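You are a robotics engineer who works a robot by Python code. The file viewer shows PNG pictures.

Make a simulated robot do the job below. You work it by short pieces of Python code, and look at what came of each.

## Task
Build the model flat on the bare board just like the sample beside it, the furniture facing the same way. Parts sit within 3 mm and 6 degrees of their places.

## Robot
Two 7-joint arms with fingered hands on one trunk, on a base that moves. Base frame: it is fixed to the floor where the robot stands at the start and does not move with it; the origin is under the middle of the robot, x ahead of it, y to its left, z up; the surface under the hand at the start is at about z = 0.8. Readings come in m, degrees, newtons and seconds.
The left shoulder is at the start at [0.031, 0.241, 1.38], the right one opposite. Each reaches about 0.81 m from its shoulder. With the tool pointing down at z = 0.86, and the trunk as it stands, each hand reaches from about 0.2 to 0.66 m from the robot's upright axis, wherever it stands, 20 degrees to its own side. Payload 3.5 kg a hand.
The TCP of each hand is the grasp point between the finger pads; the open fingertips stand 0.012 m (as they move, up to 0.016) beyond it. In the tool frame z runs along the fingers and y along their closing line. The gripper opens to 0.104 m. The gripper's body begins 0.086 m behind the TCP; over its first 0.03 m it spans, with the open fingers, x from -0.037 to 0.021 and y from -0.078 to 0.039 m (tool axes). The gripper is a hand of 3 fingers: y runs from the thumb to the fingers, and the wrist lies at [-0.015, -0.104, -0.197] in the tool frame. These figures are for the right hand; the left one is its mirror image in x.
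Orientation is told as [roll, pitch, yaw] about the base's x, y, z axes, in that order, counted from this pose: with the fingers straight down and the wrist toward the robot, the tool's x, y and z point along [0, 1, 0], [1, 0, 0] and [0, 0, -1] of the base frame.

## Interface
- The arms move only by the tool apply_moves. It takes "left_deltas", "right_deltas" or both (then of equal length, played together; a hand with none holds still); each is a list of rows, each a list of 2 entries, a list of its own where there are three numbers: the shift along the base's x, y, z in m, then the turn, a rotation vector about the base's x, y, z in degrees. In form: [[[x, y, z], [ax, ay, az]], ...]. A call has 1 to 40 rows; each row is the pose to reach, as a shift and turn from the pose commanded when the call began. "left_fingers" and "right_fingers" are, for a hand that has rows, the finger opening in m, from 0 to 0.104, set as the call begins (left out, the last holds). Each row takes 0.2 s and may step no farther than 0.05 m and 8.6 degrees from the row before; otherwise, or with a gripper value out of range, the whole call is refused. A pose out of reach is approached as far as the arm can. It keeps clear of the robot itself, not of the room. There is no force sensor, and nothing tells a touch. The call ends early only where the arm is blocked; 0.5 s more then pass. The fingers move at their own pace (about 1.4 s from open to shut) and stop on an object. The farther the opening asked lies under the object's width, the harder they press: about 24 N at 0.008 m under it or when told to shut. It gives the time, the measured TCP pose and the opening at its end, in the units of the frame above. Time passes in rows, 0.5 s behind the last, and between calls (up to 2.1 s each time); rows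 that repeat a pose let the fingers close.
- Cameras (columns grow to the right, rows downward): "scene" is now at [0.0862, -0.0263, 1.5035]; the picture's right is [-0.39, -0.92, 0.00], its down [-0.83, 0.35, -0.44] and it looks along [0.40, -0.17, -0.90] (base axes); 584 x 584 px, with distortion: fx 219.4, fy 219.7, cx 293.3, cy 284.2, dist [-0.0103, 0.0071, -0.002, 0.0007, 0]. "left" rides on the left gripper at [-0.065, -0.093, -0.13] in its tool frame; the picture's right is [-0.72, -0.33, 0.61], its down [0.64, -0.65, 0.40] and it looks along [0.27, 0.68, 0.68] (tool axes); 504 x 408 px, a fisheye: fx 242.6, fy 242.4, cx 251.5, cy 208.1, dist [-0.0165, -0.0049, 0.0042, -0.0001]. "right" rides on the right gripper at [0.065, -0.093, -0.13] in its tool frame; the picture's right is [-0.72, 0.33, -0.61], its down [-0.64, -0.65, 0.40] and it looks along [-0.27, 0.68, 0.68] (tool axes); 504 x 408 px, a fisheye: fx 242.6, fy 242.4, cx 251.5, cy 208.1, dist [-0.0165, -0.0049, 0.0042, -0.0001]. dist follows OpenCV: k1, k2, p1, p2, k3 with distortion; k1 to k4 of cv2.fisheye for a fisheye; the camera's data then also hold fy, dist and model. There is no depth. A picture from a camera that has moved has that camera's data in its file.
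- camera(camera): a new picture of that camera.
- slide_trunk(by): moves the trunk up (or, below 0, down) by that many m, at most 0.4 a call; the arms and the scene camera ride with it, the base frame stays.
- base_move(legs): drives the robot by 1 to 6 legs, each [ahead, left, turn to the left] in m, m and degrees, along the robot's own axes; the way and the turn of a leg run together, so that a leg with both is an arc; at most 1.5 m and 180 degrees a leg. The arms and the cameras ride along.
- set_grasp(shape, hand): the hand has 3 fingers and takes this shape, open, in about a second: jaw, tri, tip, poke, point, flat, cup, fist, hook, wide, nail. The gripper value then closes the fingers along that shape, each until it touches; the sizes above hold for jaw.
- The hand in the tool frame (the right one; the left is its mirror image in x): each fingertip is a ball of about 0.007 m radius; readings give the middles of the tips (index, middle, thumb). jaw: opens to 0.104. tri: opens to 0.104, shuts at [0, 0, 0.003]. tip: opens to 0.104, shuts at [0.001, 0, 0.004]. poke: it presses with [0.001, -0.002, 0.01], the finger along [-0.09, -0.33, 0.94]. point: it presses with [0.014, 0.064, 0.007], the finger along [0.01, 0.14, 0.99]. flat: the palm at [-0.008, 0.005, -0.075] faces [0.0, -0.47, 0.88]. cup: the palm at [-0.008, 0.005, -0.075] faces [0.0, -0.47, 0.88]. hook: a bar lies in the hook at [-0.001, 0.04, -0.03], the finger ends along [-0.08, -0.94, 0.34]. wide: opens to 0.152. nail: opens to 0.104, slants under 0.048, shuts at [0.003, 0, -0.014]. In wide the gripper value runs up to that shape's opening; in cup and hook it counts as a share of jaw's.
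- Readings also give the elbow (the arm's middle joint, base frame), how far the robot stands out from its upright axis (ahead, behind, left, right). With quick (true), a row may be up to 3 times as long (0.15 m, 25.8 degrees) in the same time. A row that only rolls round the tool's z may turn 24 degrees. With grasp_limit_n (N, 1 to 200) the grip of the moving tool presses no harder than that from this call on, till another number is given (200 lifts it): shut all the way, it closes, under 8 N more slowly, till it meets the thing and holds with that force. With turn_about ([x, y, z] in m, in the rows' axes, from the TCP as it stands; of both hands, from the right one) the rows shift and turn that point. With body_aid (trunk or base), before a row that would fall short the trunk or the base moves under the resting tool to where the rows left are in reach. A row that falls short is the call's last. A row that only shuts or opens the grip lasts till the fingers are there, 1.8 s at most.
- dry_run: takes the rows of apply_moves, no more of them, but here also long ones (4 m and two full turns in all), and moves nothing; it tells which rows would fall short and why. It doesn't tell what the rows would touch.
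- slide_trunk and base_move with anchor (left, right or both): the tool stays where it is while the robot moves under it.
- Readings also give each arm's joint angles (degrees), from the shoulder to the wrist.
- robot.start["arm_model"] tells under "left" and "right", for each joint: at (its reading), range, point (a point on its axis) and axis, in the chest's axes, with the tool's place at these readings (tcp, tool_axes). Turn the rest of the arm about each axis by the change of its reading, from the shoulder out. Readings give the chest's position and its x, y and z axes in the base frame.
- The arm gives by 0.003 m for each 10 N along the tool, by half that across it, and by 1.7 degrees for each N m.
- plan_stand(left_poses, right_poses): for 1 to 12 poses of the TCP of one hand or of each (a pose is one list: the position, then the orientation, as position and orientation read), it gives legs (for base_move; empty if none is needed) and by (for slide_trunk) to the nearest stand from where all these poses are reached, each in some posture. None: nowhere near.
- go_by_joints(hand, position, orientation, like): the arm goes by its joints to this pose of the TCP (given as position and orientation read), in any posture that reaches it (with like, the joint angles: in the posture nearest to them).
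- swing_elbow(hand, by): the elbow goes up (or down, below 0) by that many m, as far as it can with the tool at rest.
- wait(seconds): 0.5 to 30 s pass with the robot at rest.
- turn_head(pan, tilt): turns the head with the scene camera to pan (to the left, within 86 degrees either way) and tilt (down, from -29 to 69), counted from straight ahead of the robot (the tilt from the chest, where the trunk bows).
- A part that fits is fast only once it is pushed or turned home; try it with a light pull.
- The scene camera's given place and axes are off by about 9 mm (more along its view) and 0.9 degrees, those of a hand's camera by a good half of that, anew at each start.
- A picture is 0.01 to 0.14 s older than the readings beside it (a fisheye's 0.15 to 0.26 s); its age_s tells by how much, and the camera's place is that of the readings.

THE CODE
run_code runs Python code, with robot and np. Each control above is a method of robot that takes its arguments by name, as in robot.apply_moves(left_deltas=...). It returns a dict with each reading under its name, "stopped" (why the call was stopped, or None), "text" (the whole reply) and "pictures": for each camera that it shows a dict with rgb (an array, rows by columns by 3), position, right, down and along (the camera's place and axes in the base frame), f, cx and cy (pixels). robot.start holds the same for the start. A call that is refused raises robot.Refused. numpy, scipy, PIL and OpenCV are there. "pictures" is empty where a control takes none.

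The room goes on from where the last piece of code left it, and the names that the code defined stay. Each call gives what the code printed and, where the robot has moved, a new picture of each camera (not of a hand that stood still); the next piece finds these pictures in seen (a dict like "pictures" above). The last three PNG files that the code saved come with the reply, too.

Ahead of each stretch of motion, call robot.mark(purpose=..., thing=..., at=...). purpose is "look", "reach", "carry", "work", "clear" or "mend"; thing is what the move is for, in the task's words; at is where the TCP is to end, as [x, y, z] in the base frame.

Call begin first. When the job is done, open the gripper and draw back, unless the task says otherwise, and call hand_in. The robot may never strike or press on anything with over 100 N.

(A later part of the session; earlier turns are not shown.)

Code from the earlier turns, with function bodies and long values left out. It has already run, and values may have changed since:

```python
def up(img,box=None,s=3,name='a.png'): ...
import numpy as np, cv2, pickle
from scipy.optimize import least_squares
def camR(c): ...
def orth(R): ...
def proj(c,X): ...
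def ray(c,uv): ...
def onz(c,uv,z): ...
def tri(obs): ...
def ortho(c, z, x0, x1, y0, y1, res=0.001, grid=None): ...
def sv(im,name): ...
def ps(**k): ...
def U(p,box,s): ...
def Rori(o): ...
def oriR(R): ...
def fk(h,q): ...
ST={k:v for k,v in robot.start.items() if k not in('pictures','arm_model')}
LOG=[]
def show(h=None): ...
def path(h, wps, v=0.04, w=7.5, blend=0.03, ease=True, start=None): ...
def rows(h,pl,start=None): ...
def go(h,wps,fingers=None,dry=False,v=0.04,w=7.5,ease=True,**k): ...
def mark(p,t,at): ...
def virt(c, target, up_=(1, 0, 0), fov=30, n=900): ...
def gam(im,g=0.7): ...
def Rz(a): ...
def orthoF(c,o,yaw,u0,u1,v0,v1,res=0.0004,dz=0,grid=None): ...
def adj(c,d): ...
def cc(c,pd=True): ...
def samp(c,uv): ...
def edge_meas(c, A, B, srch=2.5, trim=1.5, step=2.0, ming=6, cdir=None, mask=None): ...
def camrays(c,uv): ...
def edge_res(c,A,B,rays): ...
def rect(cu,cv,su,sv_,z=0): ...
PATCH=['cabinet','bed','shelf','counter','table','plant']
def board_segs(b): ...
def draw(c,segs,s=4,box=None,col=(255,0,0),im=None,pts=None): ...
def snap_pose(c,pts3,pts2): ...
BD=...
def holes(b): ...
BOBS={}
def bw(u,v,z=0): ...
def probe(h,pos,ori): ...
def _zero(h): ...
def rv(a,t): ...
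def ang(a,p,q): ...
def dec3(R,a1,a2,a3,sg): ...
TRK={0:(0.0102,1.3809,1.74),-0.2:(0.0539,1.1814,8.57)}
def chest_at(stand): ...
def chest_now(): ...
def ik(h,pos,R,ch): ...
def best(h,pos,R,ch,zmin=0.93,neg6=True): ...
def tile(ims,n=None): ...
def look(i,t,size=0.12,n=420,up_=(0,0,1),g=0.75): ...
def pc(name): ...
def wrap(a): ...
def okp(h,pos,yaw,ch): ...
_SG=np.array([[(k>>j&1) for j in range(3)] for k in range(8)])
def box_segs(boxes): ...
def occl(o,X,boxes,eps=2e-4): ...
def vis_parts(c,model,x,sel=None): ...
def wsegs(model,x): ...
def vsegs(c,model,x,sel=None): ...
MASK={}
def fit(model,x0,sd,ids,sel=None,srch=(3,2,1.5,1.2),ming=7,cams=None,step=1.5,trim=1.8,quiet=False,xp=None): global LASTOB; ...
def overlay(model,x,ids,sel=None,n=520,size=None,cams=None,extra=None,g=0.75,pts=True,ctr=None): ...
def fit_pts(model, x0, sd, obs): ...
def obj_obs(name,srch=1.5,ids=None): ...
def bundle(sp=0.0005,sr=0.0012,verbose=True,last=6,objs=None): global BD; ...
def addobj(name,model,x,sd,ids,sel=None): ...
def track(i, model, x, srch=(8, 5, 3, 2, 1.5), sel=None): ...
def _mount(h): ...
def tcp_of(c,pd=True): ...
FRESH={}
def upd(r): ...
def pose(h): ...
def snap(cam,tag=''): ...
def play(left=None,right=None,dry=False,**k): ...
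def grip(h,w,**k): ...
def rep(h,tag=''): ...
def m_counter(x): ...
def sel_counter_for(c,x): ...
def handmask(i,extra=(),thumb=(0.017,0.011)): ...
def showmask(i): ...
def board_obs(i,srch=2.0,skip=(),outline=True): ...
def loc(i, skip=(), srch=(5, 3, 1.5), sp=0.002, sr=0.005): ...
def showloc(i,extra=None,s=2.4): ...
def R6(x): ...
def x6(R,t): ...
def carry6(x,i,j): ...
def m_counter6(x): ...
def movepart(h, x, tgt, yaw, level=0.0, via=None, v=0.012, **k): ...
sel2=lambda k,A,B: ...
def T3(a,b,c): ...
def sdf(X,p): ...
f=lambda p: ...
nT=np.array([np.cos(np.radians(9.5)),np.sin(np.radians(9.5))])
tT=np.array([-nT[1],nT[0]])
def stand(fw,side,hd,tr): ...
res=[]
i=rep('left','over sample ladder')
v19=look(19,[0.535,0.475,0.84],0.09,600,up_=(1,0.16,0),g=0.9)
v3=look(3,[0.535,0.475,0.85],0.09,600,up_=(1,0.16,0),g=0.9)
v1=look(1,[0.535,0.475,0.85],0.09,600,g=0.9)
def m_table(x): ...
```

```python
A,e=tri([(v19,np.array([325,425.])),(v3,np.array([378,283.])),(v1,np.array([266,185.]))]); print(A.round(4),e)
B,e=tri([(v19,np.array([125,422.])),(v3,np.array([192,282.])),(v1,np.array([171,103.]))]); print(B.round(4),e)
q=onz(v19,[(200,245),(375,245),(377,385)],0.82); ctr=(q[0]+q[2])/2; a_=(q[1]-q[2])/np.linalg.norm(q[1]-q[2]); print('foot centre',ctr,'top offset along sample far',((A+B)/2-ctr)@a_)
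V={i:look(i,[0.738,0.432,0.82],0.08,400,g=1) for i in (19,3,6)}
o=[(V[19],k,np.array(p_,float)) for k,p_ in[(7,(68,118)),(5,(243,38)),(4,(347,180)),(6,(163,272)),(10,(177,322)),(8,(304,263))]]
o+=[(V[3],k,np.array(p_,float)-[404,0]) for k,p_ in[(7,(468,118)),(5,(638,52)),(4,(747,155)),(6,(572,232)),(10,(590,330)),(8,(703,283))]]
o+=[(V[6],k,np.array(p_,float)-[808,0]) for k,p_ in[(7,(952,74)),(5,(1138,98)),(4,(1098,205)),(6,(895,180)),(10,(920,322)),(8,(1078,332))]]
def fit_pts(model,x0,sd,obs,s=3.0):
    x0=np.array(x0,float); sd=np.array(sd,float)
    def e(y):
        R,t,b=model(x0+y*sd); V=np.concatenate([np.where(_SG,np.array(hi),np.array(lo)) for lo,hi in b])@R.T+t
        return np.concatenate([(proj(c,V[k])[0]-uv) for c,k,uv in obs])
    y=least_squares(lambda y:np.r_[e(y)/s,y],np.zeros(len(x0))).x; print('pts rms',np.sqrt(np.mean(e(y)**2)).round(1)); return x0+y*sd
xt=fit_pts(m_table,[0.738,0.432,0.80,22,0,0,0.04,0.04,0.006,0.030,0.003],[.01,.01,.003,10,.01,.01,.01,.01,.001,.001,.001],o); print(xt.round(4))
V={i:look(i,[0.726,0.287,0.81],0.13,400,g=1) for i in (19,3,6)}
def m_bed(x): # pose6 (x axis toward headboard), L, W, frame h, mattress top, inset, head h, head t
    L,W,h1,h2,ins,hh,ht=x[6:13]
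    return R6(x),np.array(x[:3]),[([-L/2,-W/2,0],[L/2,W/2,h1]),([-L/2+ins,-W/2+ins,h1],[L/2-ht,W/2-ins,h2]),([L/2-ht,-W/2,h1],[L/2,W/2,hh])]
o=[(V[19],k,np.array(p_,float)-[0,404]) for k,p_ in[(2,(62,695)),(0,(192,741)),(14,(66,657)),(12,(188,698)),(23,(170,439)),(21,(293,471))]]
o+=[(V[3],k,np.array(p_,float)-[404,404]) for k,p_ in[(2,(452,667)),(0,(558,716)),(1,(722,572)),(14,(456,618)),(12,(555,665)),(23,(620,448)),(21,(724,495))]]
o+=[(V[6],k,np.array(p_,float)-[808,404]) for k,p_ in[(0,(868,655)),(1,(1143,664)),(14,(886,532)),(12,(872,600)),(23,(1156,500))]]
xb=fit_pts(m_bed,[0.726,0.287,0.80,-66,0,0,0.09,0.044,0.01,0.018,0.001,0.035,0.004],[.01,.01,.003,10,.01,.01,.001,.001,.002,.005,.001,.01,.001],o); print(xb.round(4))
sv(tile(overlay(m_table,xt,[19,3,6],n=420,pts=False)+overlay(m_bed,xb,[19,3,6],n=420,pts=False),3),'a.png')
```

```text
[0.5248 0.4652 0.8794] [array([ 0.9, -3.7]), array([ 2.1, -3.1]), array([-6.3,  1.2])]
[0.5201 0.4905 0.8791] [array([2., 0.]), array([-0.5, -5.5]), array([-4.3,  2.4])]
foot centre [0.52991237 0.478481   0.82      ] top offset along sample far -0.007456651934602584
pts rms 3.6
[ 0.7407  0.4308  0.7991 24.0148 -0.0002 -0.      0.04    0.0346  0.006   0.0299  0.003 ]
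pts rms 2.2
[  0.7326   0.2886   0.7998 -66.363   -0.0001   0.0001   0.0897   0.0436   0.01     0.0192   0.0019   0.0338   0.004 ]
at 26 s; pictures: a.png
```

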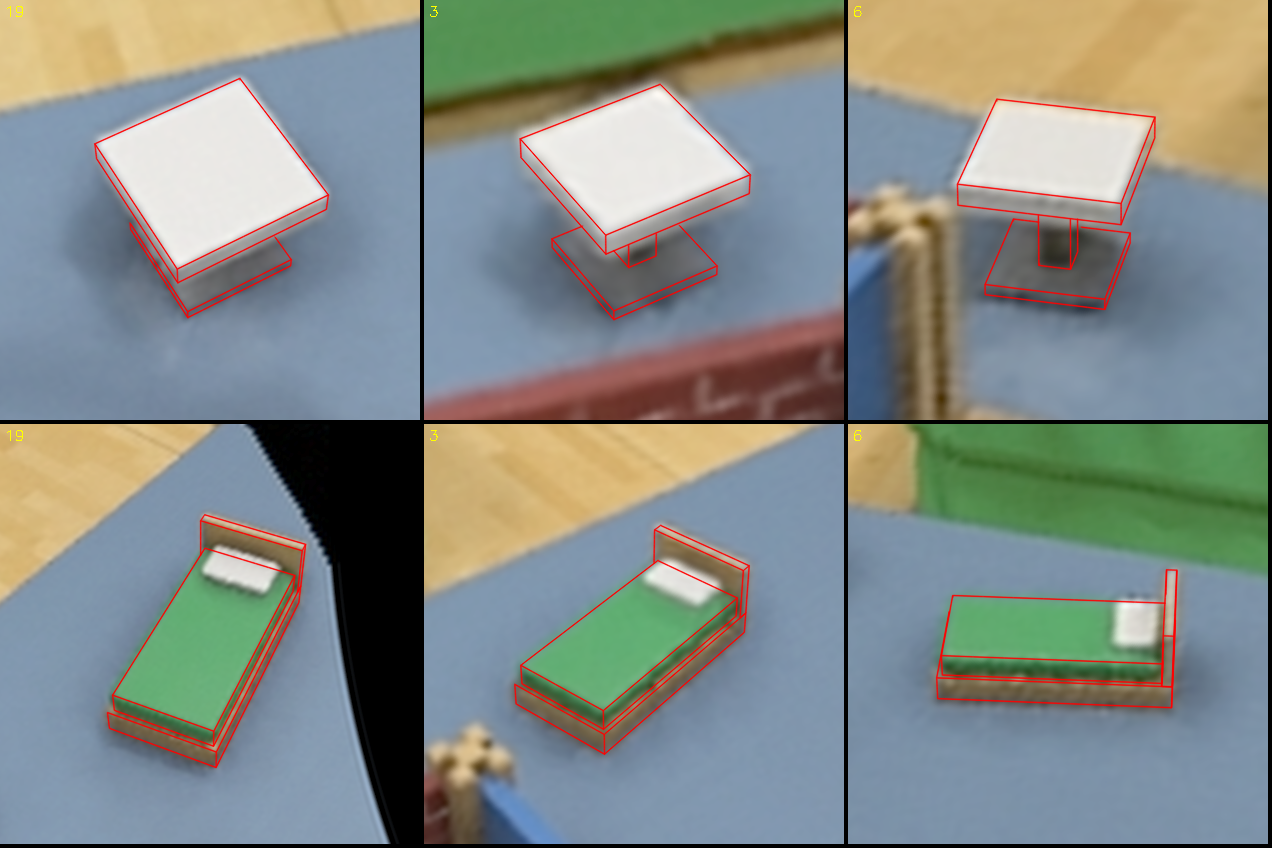

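```python
p_,R_=pose('left')
for f_ in (0,0.33,0.66,1):
    m,d,q,E=best('left',p_,R_,chest_at(stand(0.03*f_,0,-60*f_,-0.14))); print(round(m),round(d,3),q.round(0),E.round(2))
mark('reach','white table',[0.7407,0.4308,0.833])
r=upd(robot.slide_trunk(by=0.06,anchor='left')); FRESH.clear(); show(); print(ST['chest axes'])
```

```text
51 0.544 [ 59.  46. -25.  53.  42. -63.  10.] [0.25 0.45 1.13]
54 0.493 [ -8.  69.  28.  76.  56. -61.  18.] [0.24 0.48 1.14]
43 0.484 [123.  58. 104.  79. -69. -53. -95.] [0.49 0.28 1.29]
28 0.52 [-37.  34. 119.  65.  42. -78. -25.] [0.34 0.32 1.08]
left [0.624, 0.5411, 0.9596] [-0.1, -0.2, 19.6] gap 0.1034 q [58.2, 41.5, -17.5, 51.4, 36.0, -65.2, 6.0] elbow [0.2566, 0.4357, 1.1195]
right [0.4976, -0.2207, 1.0208] [0.1, 0.0, 9.8] gap 0.1032 q [44.0, 36.8, -26.1, 119.5, 38.8, -97.2, 30.7] elbow [0.2301, -0.413, 1.058]
t 27.8 stopped None chest [0.0372, 0.0002, 1.2407] base [0.0023, -0.0015, -0.3] trunk [-0.334, 0.42]
[[0.9948, 0.0, -0.1014], [0.0, 1.0, 0.0], [0.1014, 0.0, 0.9948]]
at 28 s; pictures: scene, right
```

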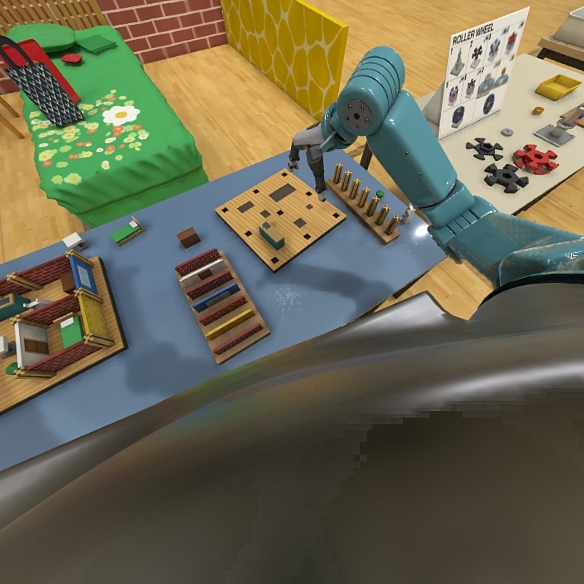

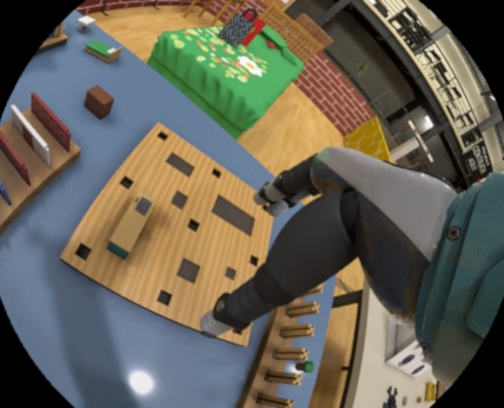

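```python
TRK[-0.14]=(0.0372,1.2407,5.82)
i=rep('right','parked'); handmask(i); loc(i,skip=(12,))
mark('reach','white table',[0.7407,0.4308,0.833])
r=upd(robot.base_move(legs=[[0.024,0.02,-60]],anchor='left')); FRESH.clear(); show()
r=upd(robot.turn_head(pan=62,tilt=48))
s=snap('scene','turned'); i=rep('left','after turn')
up(s['rgb'],None,2,'a.png')
```

```text
pic 20 parked tcp [ 0.4987 -0.2213  1.0209] [0.05 0.05 9.83] read [0.4976, -0.2207, 1.0208] [0.1, 0.0, 9.8] gap 0.1032 elbow [0.2301, -0.413, 1.058] q [44.0, 36.8, -26.1, 119.5, 38.8, -97.2, 30.7] t 27.8
loc 20 n 277 med 0.07 out 0 tcp [ 0.4984 -0.2216  1.0216] [0.04 0.1  9.78] vs given [-0.3 -0.4  0.7] [-0.01  0.05 -0.05]
left [0.6234, 0.5408, 0.961] [0.1, -0.2, 20.0] gap 0.1034 q [24.2, 62.5, 3.3, 70.7, 47.3, -65.4, 15.6] elbow [0.2471, 0.4671, 1.1167]
right [0.4387, -0.3281, 1.0215] [0.0, 0.0, -3.8] gap 0.1032 q [44.0, 36.8, -26.1, 119.6, 38.8, -97.2, 30.7] elbow [0.1364, -0.4502, 1.0577]
t 30.5 stopped None chest [0.0429, -0.0047, 1.2407] base [0.007, 0.0036, -13.4] trunk [-0.335, 0.419]
pic 22 after turn tcp [0.6246 0.5396 0.9592] [ 0.07 -0.28 19.93] read [0.6235, 0.5406, 0.9608] [0.1, -0.2, 20.0] gap 0.1034 elbow [0.2471, 0.4671, 1.1167] q [24.2, 62.5, 3.3, 70.7, 47.3, -65.4, 15.6] t 32.5
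at 33 s; pictures: scene, right, a.png
```

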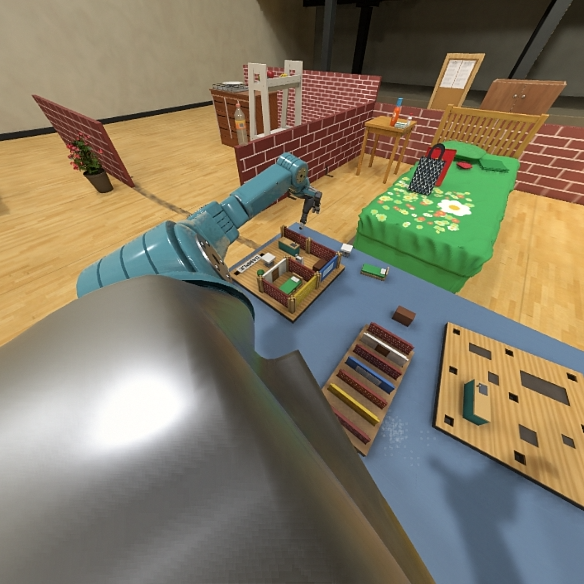

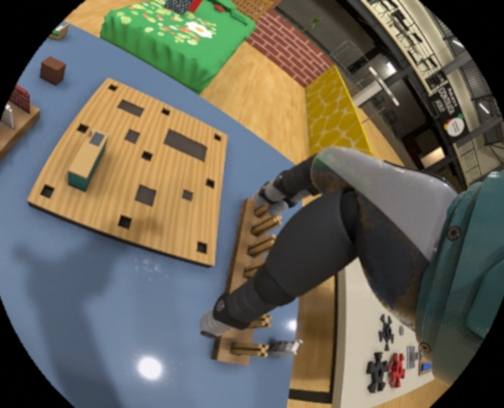

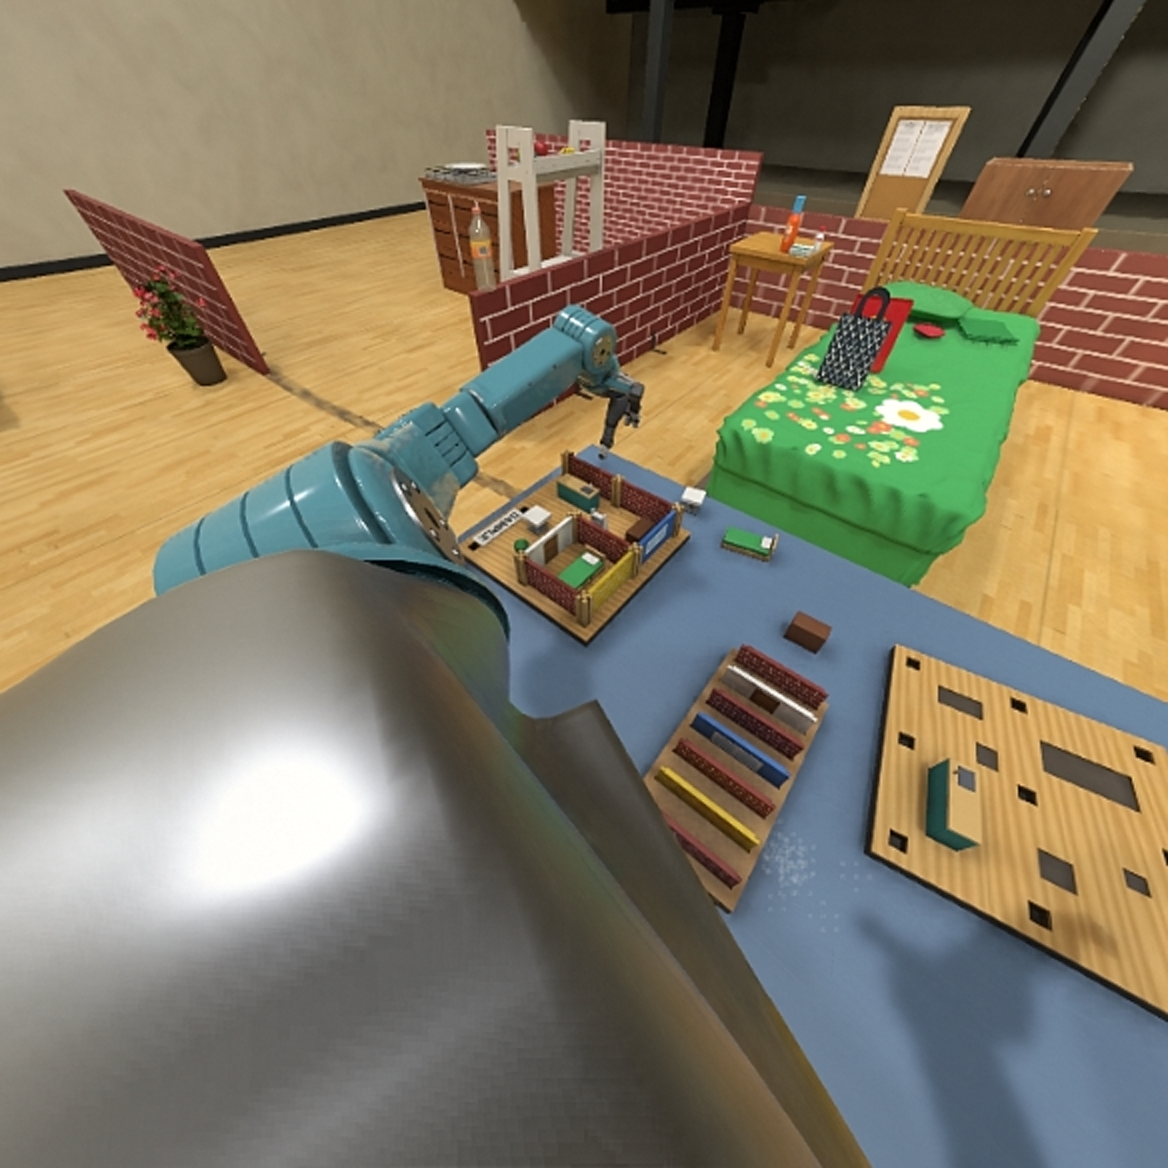

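```python
for k,v in ST.items():
    if k not in robot.start and k!='text': print(k,':',v)
i=rep('right','parked2'); handmask(i); loc(i,skip=(12,)); loc(21,skip=(12,),srch=(4,3,1.5))
sv(tile([look(i,[0.445,-0.565,0.83],0.1,600,g=1)['rgb'],look(i,[0.42,-0.475,0.85],0.12,600)['rgb']]),'a.png')
```

```text
left joints allow a turn about the tool's z of : [40.0, -70.0]
taken : 
right joints allow a turn about the tool's z of : [120.0, -210.0]
cut short : leg 1
pic 23 parked2 tcp [ 0.4391 -0.3268  1.0211] [ 0.1  -0.05 -3.76] read [0.4387, -0.3281, 1.0216] [0.0, 0.0, -3.8] gap 0.1032 elbow [0.1364, -0.4502, 1.0577] q [44.0, 36.8, -26.1, 119.6, 38.8, -97.2, 30.7] t 32.5
loc 23 n 258 med 0.07 out 0 tcp [ 0.4391 -0.3288  1.0223] [-0.02  0.12 -3.75] vs given [ 0.  -1.9  1.2] [-0.13  0.17  0.01]
Traceback (most recent call last):
  File "code42", line 4, in <module>
    i=rep('right','parked2'); handmask(i); loc(i,skip=(12,)); loc(21,skip=(12,),srch=(4,3,1.5))
                                                              ~~~^^^^^^^^^^^^^^^^^^^^^^^^^^^^^^
KeyError: 'scene'
at 33 s; pictures: none, as the robot has not moved
```

```python
def base(legs,**k):
    r=upd(robot.base_move(legs=legs,**k)); FRESH.clear()
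    print('BASE',r['robot x, y, heading'],'stopped',r['stopped'],[l for l in r['text'].split('\n') if l.split(':')[0] not in robot.start]); return r
mark('reach','white table',[0.7407,0.4308,0.833])
base([[0.02,0.007,-12]]); show('left')
g=np.array([xt[0],xt[1],0.833]); yaw=xt[3]
wp=[(g+[0,0,0.07],[0,0,yaw]),(g+[0,0,0.04],None,0.025)]
r=go('left',wp+[(g,None)],dry=True)
if r['text'].startswith('every'):
    go('left',wp,fingers=0.062)
    i=rep('left','white table hover'); handmask(i)
    xt2=fit(m_table,xt,[.01,.01,.003,10,.01,.01,.0005,.0005,.0005,.0003,.0003],[i],srch=(5,3,2,1.5))
    sv(tile(overlay(m_table,xt2,[i],n=700,size=0.12)),'a.png'); sv(cv2.resize(showmask(i),None,fx=2,fy=2),'b.png')
```

```text
BASE [0.0265, 0.0041, -25.5] stopped None []
left [0.7439, 0.402, 0.9587] [0.3, -0.2, 8.0] gap 0.1034 q [24.2, 62.5, 3.3, 70.7, 47.3, -65.4, 15.6] elbow [0.3595, 0.4075, 1.1178]
t 34.0 stopped None chest [0.0612, -0.012, 1.2413] base [0.0265, 0.0041, -25.5] trunk [-0.335, 0.419]
DRY: every row is in reach
["left joints allow a turn about the tool's z of: [50.0, -60.0]"]
pic 24 white table hover tcp [0.7405 0.429  0.8716] [-0.08  0.02 23.89] read [0.7395, 0.4293, 0.8727] [-0.1, 0.0, 24.0] gap 0.0615 elbow [0.3578, 0.3837, 1.0823] q [23.5, 55.2, 1.0, 61.1, 33.4, -58.0, 30.3] t 35.3
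fit [ 0.7384  0.4307  0.7973 23.4331  0.0003  0.001   0.0398  0.035   0.0012  0.0297  0.0033] 
 sd [0.0004 0.0007 0.0014 0.1926 0.01   0.01   0.0003 0.0004 0.0002 0.0003 0.0003] [(24, 202, 0.22)]
at 35 s; pictures: scene, right, left, a.png, b.png
```

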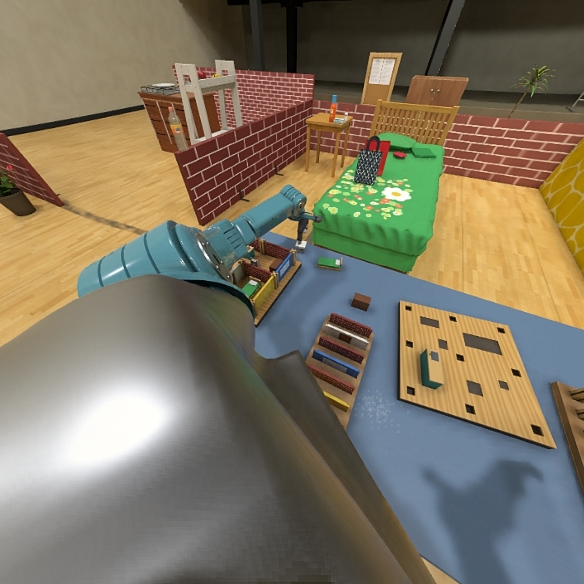

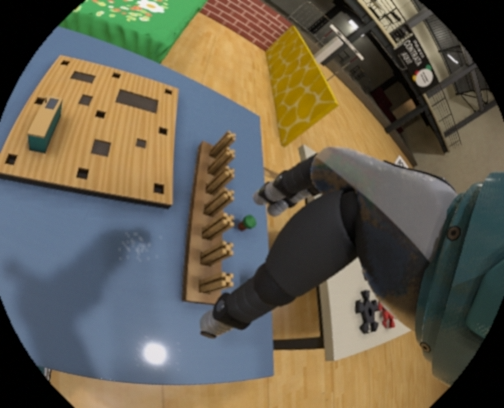

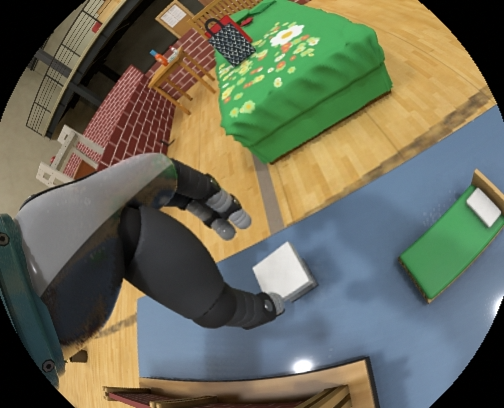

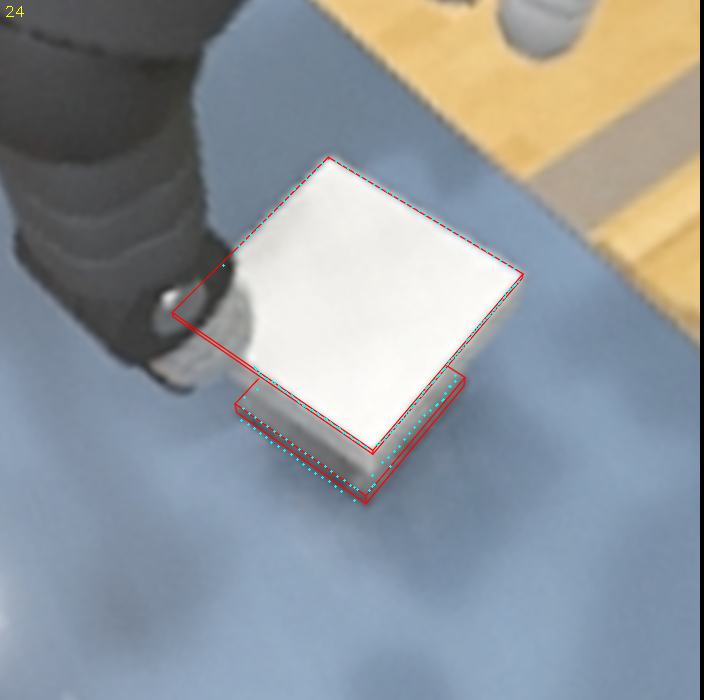

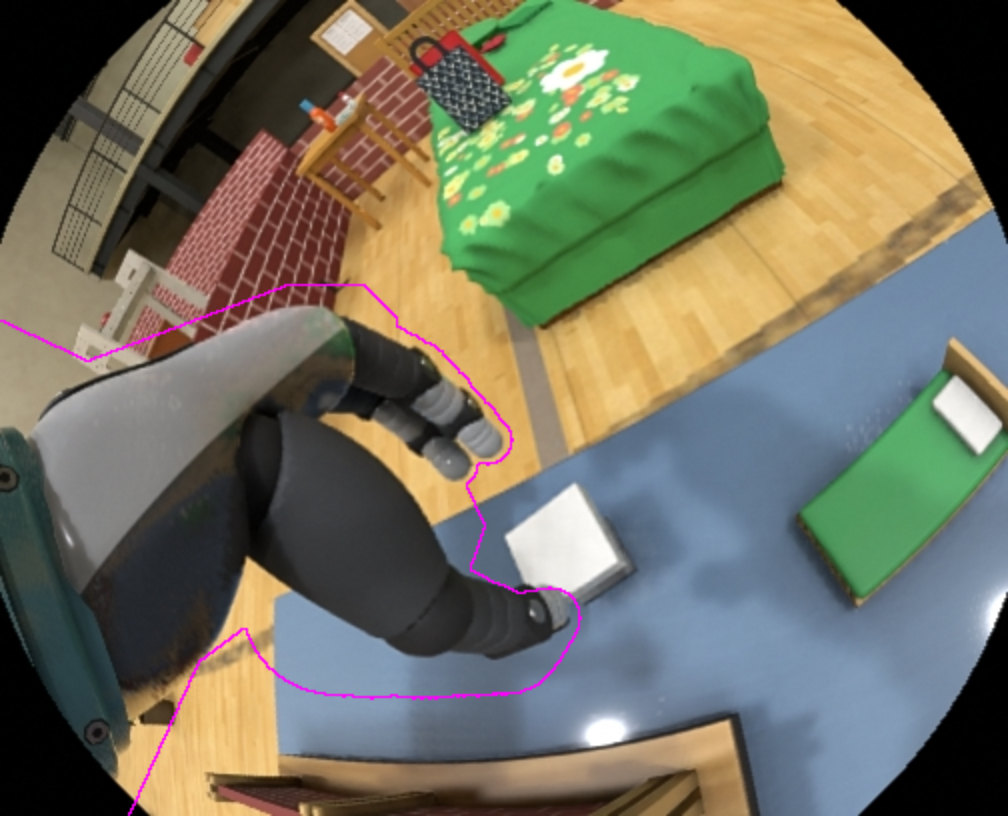

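```python
j=rep('right','parked3'); handmask(j); loc(j,skip=(12,))
seltop=lambda k,A,B:k<12 and A[2]>0.032 and B[2]>0.032
xt2=fit(m_table,np.r_[xt2[:6],xt[6:]],[.01,.01,.0015,10,.01,.01,.0003,.00001,.00001,.00001,.00001],[24],sel=seltop,srch=(2,1.5),xp=xt)
g=np.array([xt2[0],xt2[1],xt2[2]+xt2[7]+0.0003])+Rori([0,0,xt2[3]])@[-0.001,0,0]; print(g)
mark('reach','white table',g)
go('left',[(g+[0,0,0.02],[0,0,xt2[3]],0.02),(g,None,0.012)])
i=rep('left','white table around'); handmask(i)
xt3=fit(m_table,xt2,[.01,.01,.003,10,.01,.01,.0001,.00001,.00001,.00001,.00001],[i],sel=seltop,srch=(3,2,1.5))
p_,R_=tcp_of(i); print('top in tool',R_.T@(xt3[:3]+[0,0,xt3[7]]-p_),ST['left_fingertips'])
sv(tile(overlay(m_table,xt3,[i],n=700,size=0.12)),'a.png')
```

```text
pic 25 parked3 tcp [ 0.3833 -0.4106  1.0201] [  0.07  -0.   -15.64] read [0.3831, -0.4089, 1.0207] [0.0, 0.1, -15.7] gap 0.1032 elbow [0.0612, -0.4684, 1.0594] q [44.0, 36.8, -26.1, 119.6, 38.8, -97.2, 30.7] t 35.3
loc 25 n 228 med 0.08 out 0 tcp [ 0.3827 -0.4116  1.0217] [  0.11   0.1  -15.53] vs given [-0.6 -1.   1.6] [0.04 0.1  0.11]
fit [ 0.7382  0.4301  0.7985 23.3396 -0.0001 -0.0002  0.0399  0.0346  0.006   0.0299  0.003 ] 
 sd [0.0003 0.0006 0.001  0.2215 0.01   0.01   0.0002 0.     0.     0.     0.    ] [(24, 92, 0.06)]
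[0.7385705  0.42921343 0.83335825]
["left joints allow a turn about the tool's z of: [40.0, -60.0]"]
pic 26 white table around tcp [0.7379 0.43   0.835 ] [ 0.01 -0.02 23.39] read [0.7383, 0.4294, 0.8358] [0.0, 0.0, 23.4] gap 0.0617 elbow [0.3608, 0.3784, 1.0726] q [23.8, 52.3, -0.1, 55.8, 32.3, -52.2, 28.6] t 36.5
fit [ 0.7376  0.4307  0.7998 23.2814 -0.     -0.0003  0.0399  0.0346  0.006   0.0299  0.003 ] 
 sd [0.0002 0.0003 0.0004 0.2188 0.01   0.01   0.0001 0.     0.     0.     0.    ] [(26, 80, 0.09)]
top in tool [ 0.00077706 -0.00002045  0.00070078] [[-0.0056, 0.0378, 0.0047], [0.0111, 0.0384, 0.0038], [-0.0008, -0.0386, 0.0026]]
at 37 s; pictures: scene, left, a.png
```

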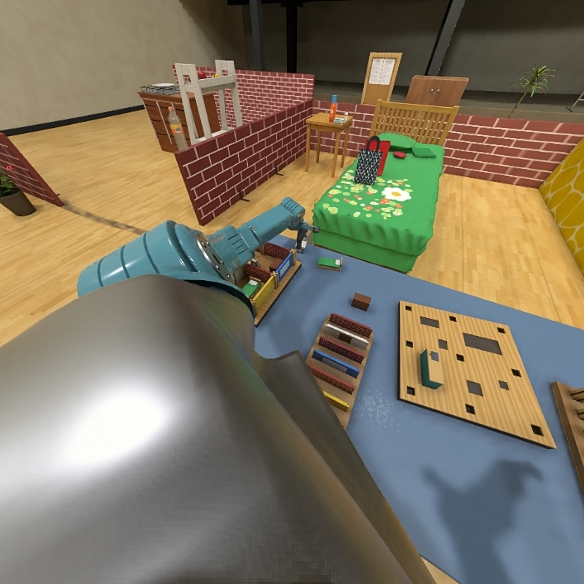

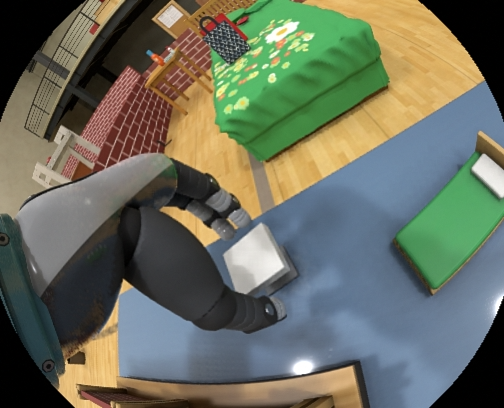

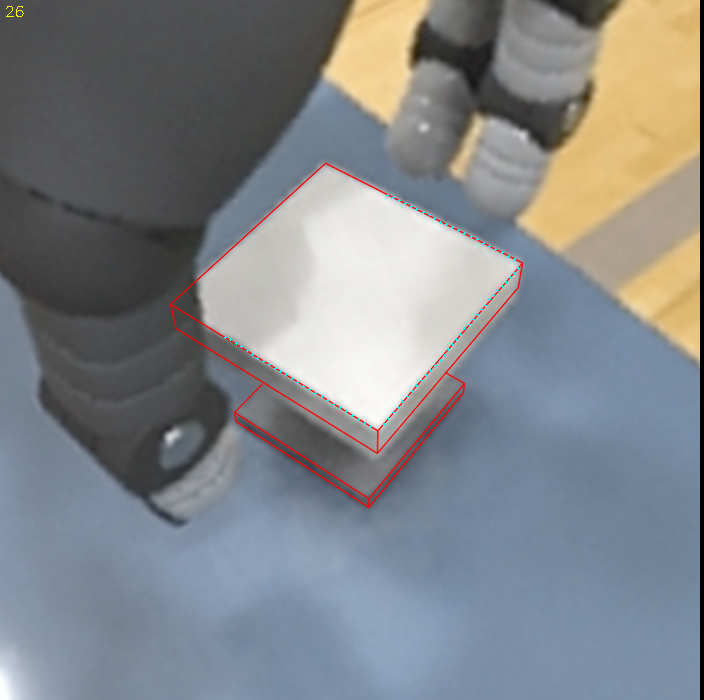

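```python
grip('left',0.03,grasp_limit_n=9)
i=rep('left','white table gripped'); handmask(i); iT=i
xt4=fit(m_table,xt3,[.01,.01,.001,10,.5,.5,.0001,.00001,.00001,.00001,.00001],[i],sel=seltop,srch=(3,2,1.5))
p_,R_=tcp_of(i); print('top in tool',R_.T@(xt4[:3]+[0,0,xt4[7]]-p_),ST['left_fingertips'])
a=overlay(m_table,xt4,[i],n=600,size=0.1)
if abs(ST['left_finger_gap']-0.04)<0.004:
    mark('carry','white table',pc('table')+[0,0,0.035])
    go('left',[(p_+[0,0,0.03],None,0.02),([0.70,0.33,0.94],[0,0,-5])])
    i=rep('left','white table lifted'); handmask(i)
    a+=overlay(m_table,carry6(xt4,iT,i),[i],n=600,size=0.1,pts=False)
sv(tile(a),'a.png')
```

```text
["left joints allow a turn about the tool's z of: [40.0, -60.0]"]
pic 27 white table gripped tcp [0.738  0.43   0.8351] [-0.01 -0.02 23.39] read [0.7384, 0.4294, 0.8359] [-0.1, 0.0, 23.4] gap 0.0365 elbow [0.3608, 0.3784, 1.0726] q [23.8, 52.3, -0.1, 55.7, 32.3, -52.2, 28.6] t 38.0
fit [ 0.7376  0.4313  0.7998 24.0251 -0.0636  0.0101  0.0399  0.0346  0.006   0.0299  0.003 ] 
 sd [0.0005 0.0007 0.001  0.325  0.4861 0.4991 0.0001 0.     0.     0.     0.    ] [(27, 43, 0.09)]
top in tool [0.00135378 0.00012167 0.00079737] [[-0.0059, 0.0241, 0.0049], [0.0115, 0.0232, 0.0044], [0.0006, -0.0262, 0.0032]]
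["left joints allow a turn about the tool's z of: [70.0, -130.0]"]
pic 28 white table lifted tcp [0.7011 0.329  0.9404] [-0.19 -0.08 -4.9 ] read [0.701, 0.3291, 0.9407] [-0.1, 0.0, -5.0] gap 0.0364 elbow [0.3276, 0.4264, 1.1033] q [8.6, 62.4, 8.7, 88.4, 51.9, -64.0, 16.6] t 40.1
at 40 s; pictures: scene, left, a.png
```

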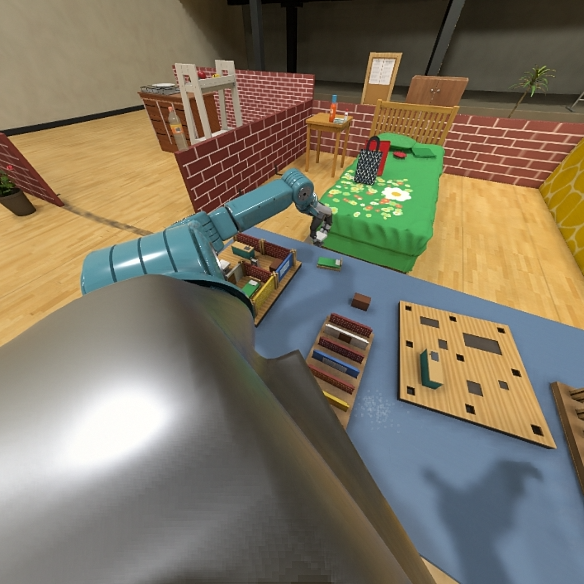

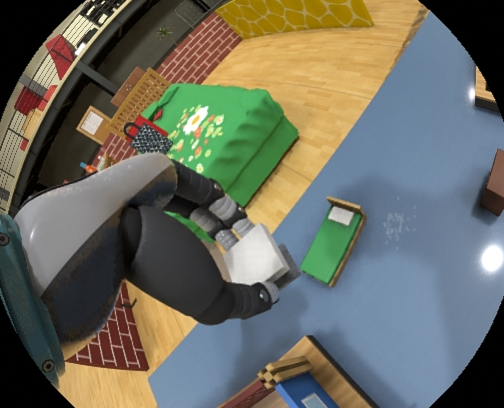

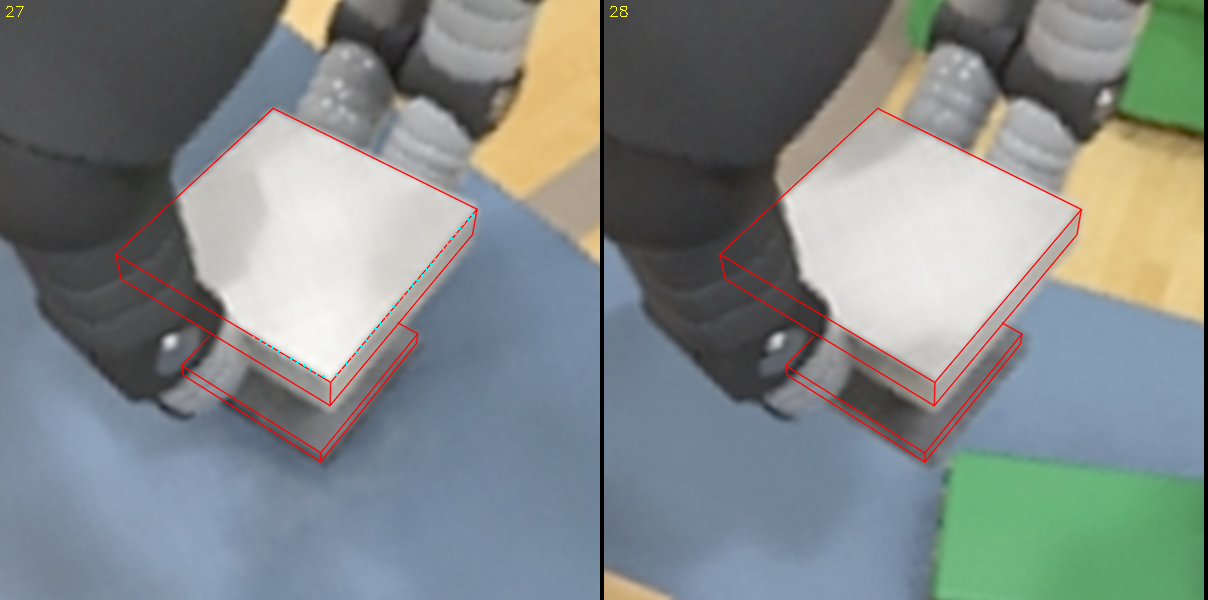

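```python
base([[0.004,0.002,-34.5]])
j=rep('left','passing cabinet'); handmask(j); loc(j,skip=(12,),srch=(6,4,2,1.5))
sv(showloc(j),'b.png')
xh=carry6(xt4,iT,j); t=pc('table')
p_,R_=pose('left'); D=Rz(BD[3]-90-xh[3]); f=lambda t:np.array(t)+D@(p_-xh[:3])
wp=[(f(t+[0.02,0.02,0.075]),D@R_),(f(t+[0,0,0.035]),None,0.03),(f(t+[0,0,0.008]),None,0.02)]
r=go('left',wp,dry=True)
if r['text'].startswith('every'):
    go('left',wp)
    i=rep('left','table over pocket'); handmask(i); loc(i,skip=(12,13))
    xh=carry6(xt4,iT,i); print(xh.round(4),t)
    sv(overlay(m_table,xh,[i],n=900,size=0.09,pts=False,extra=board_segs(BD)[52:56])[0],'a.png'); sv(showloc(i),'c.png')
```

```text
BASE [0.0359, 0.0068, -60.4] stopped None []
pic 29 passing cabinet tcp [ 0.7705 -0.1158  0.9406] [ -0.08  -0.16 -39.77] read [0.77, -0.1146, 0.9411] [0.0, 0.0, -39.7] gap 0.0364 elbow [0.5229, 0.1759, 1.1061] q [8.7, 62.4, 8.6, 88.5, 51.7, -64.1, 16.7] t 42.4
loc 29 n 400 med 0.10 out 0 tcp [ 0.7709 -0.1157  0.9401] [ -0.11   0.12 -39.73] vs given [ 0.4  0.2 -0.5] [-0.03  0.28  0.04]
DRY: every row is in reach
["left joints allow a turn about the tool's z of: [190.0, -220.0]"]
pic 30 table over pocket tcp [ 0.5473 -0.233   0.8657] [ -0.08  -0.25 -71.5 ] read [0.5479, -0.2323, 0.8669] [-0.1, -0.1, -71.5] gap 0.0356 elbow [0.4858, 0.1471, 1.0403] q [10.0, 49.2, -12.9, 111.9, 40.3, -62.8, 15.3] t 44.8
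loc 30 n 150 med 0.11 out 0 tcp [ 0.5474 -0.2339  0.8656] [ -0.03   0.08 -71.48] vs given [ 0.  -1.  -0.1] [0.05 0.33 0.02]
[  0.5487  -0.2336   0.8303 -70.8509   0.1084   0.1191   0.0399   0.0346   0.006    0.0299   0.003 ] [ 0.55037248 -0.23332211  0.82106312]
at 45 s; pictures: scene, right, left, b.png, a.png, c.png
```

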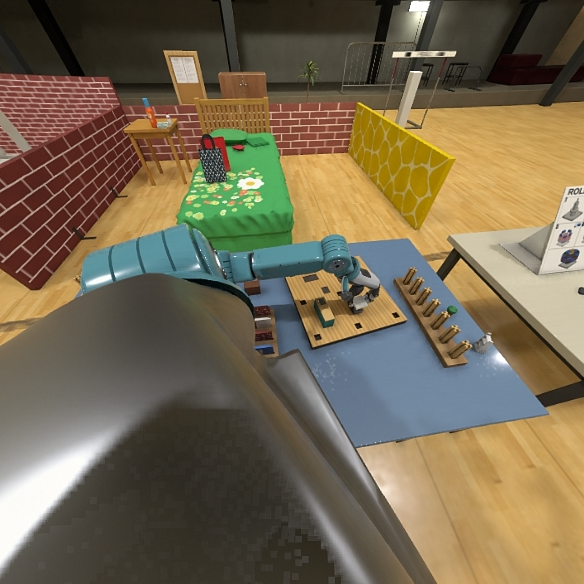

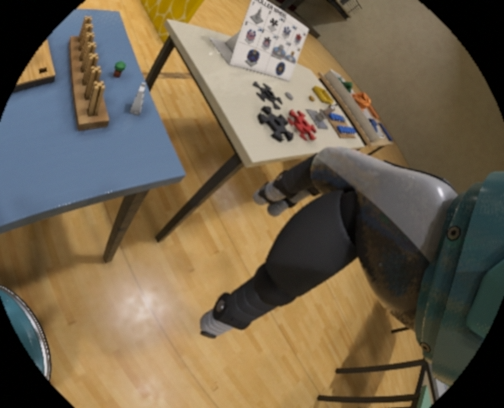

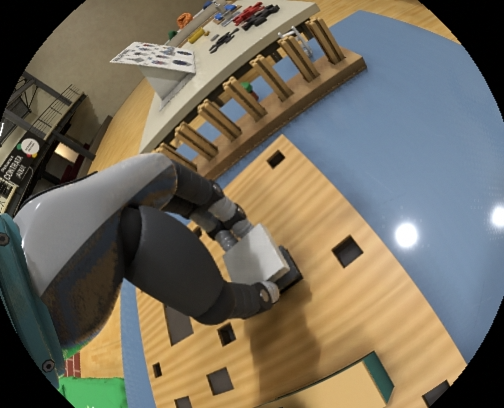

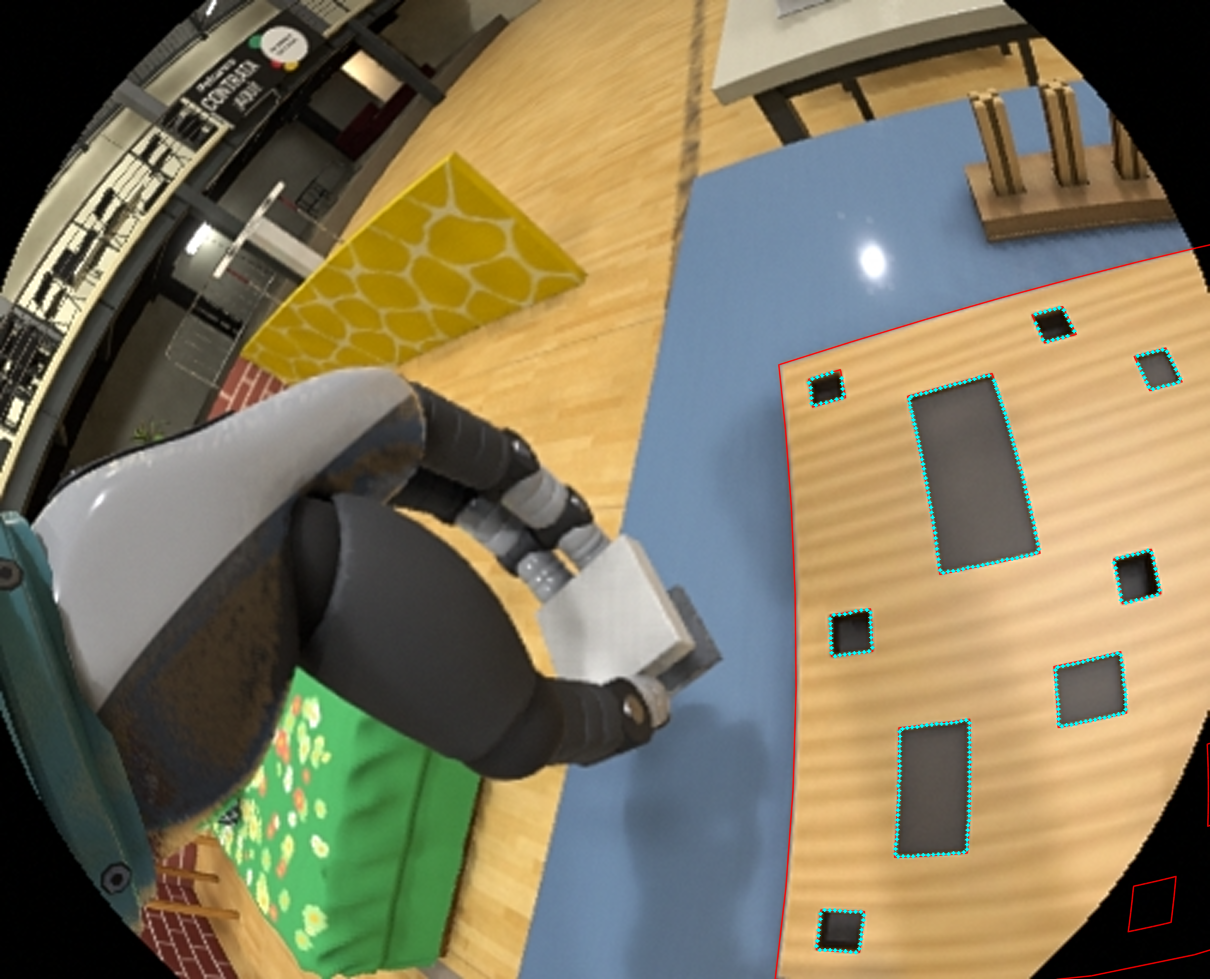

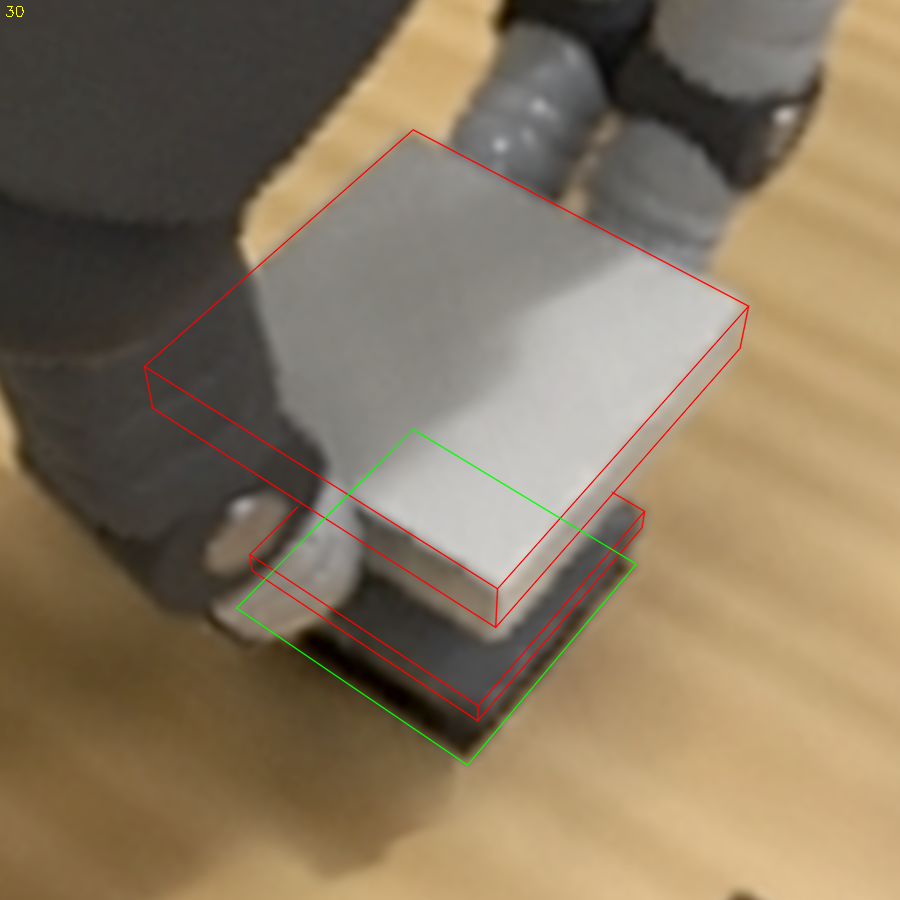

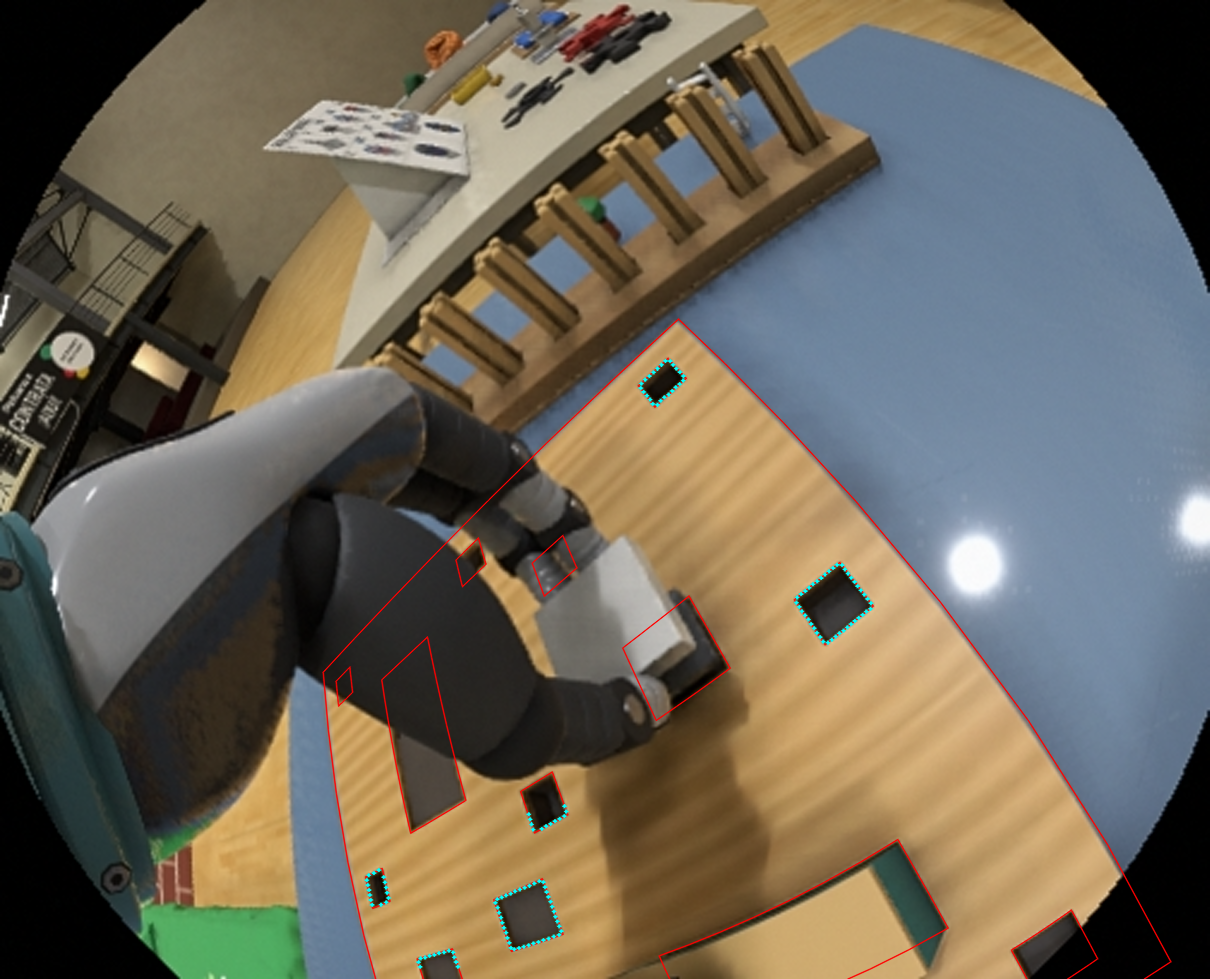

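```python
def asif(k,i):
    c=dict(cc(i)); c['rgb']=LOG[k]['rgb']; c['id']=k; return c
def bundle2(**k):
    bundle(sp=0.0012,sr=0.002,**k)
BOBS.pop(21,None)
bundle2(last=6)
print(dict(zip(PATCH,(BD[7:].reshape(6,4)*1000).round(1).tolist())))
for k in(28,29,30):
    handmask(k); m=MASK[k]; m[225:275,225:300]=0; m[245:290,262:300]=0
    cv2.fillPoly(m,[np.array([(200,200),(250,205),(254,226),(228,252),(200,250)])],1); cv2.fillPoly(m,[np.array([(215,262),(232,280),(272,278),(284,295),(275,320),(215,320)])],1)
xh=carry6(xt4,iT,30); xh[8]=0.008
x1=fit(m_table,xh,[.002,.002,.001,2,1,1,.0002,.001,.0005,.0002,.0005],None,cams=[asif(28,30),asif(29,30)],srch=(1.2,1.0,1.0),ming=5)
print(pc('table'),BD[3]-90)
sv(tile(overlay(m_table,x1,None,cams=[asif(k,30) for k in(28,29,30)],n=600,size=0.07)+overlay(m_table,x1,[30],n=600,size=0.07,extra=board_segs(BD)[52:56],pts=False),2),'a.png')
```

```text
17 right counter left 268 med 0.07 dW [ 1.97  2.39 -1.8 ] [ 0.09  0.05 -0.03]
20 right parked 277 med 0.07 dW [-0.04 -0.03  0.18] [ 0.    0.03 -0.06]
23 right parked2 258 med 0.07 dW [ 0.4  -1.17  0.55] [-0.1   0.12 -0.01]
25 right parked3 228 med 0.08 dW [-0.46 -0.35  1.1 ] [0.04 0.04 0.09]
29 left passing cabinet 400 med 0.08 dW [-0.3   0.23 -0.12] [0.04 0.05 0.02]
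30 left table over pocket 150 med 0.09 dW [-0.03 -0.33  0.22] [ 0.05 -0.03  0.02]
board [ 0.61428 -0.18997  0.82133 19.09324  0.12978  0.01864] sd [0.00084 0.00092 0.00275 0.15492 0.00031 0.00006] bias [-0.15 -0.35 -0.1 ]
left [ 1.9  -2.72  7.55] [-0.366  0.762  0.095] sd [1.79 1.42 1.95] [0.116 0.099 0.124]
right [ 0.84  3.65 -4.69] [0.265 0.128 0.353] sd [1.69 1.19 1.85] [0.101 0.073 0.112]
scene [ 1.96  0.8  -8.91] [-0.36   0.155 -0.522] sd [1.57 1.73 2.73] [0.11  0.125 0.158]
{'cabinet': [94.9, 69.9, 29.7, 53.7], 'bed': [65.0, -64.9, 45.7, 91.5], 'shelf': [28.0, 40.0, 29.7, 23.8], 'counter': [-65.6, 87.8, 85.7, 31.8], 'table': [-74.7, -19.8, 32.0, 31.8], 'plant': [-44.8, -89.9, 19.8, 19.5]}
fit [  0.5471  -0.2328   0.8308 -70.4832   0.2376   1.3382   0.0398   0.0349   0.0083   0.03     0.0038] 
 sd [0.0004 0.0003 0.0008 0.1604 0.2515 0.3782 0.0002 0.0005 0.0001 0.0002 0.0002] [(28, 121, 0.11), (29, 123, 0.1)]
[ 0.55012464 -0.23314573  0.82132601] -70.90676322331126
at 45 s; pictures: a.png
```

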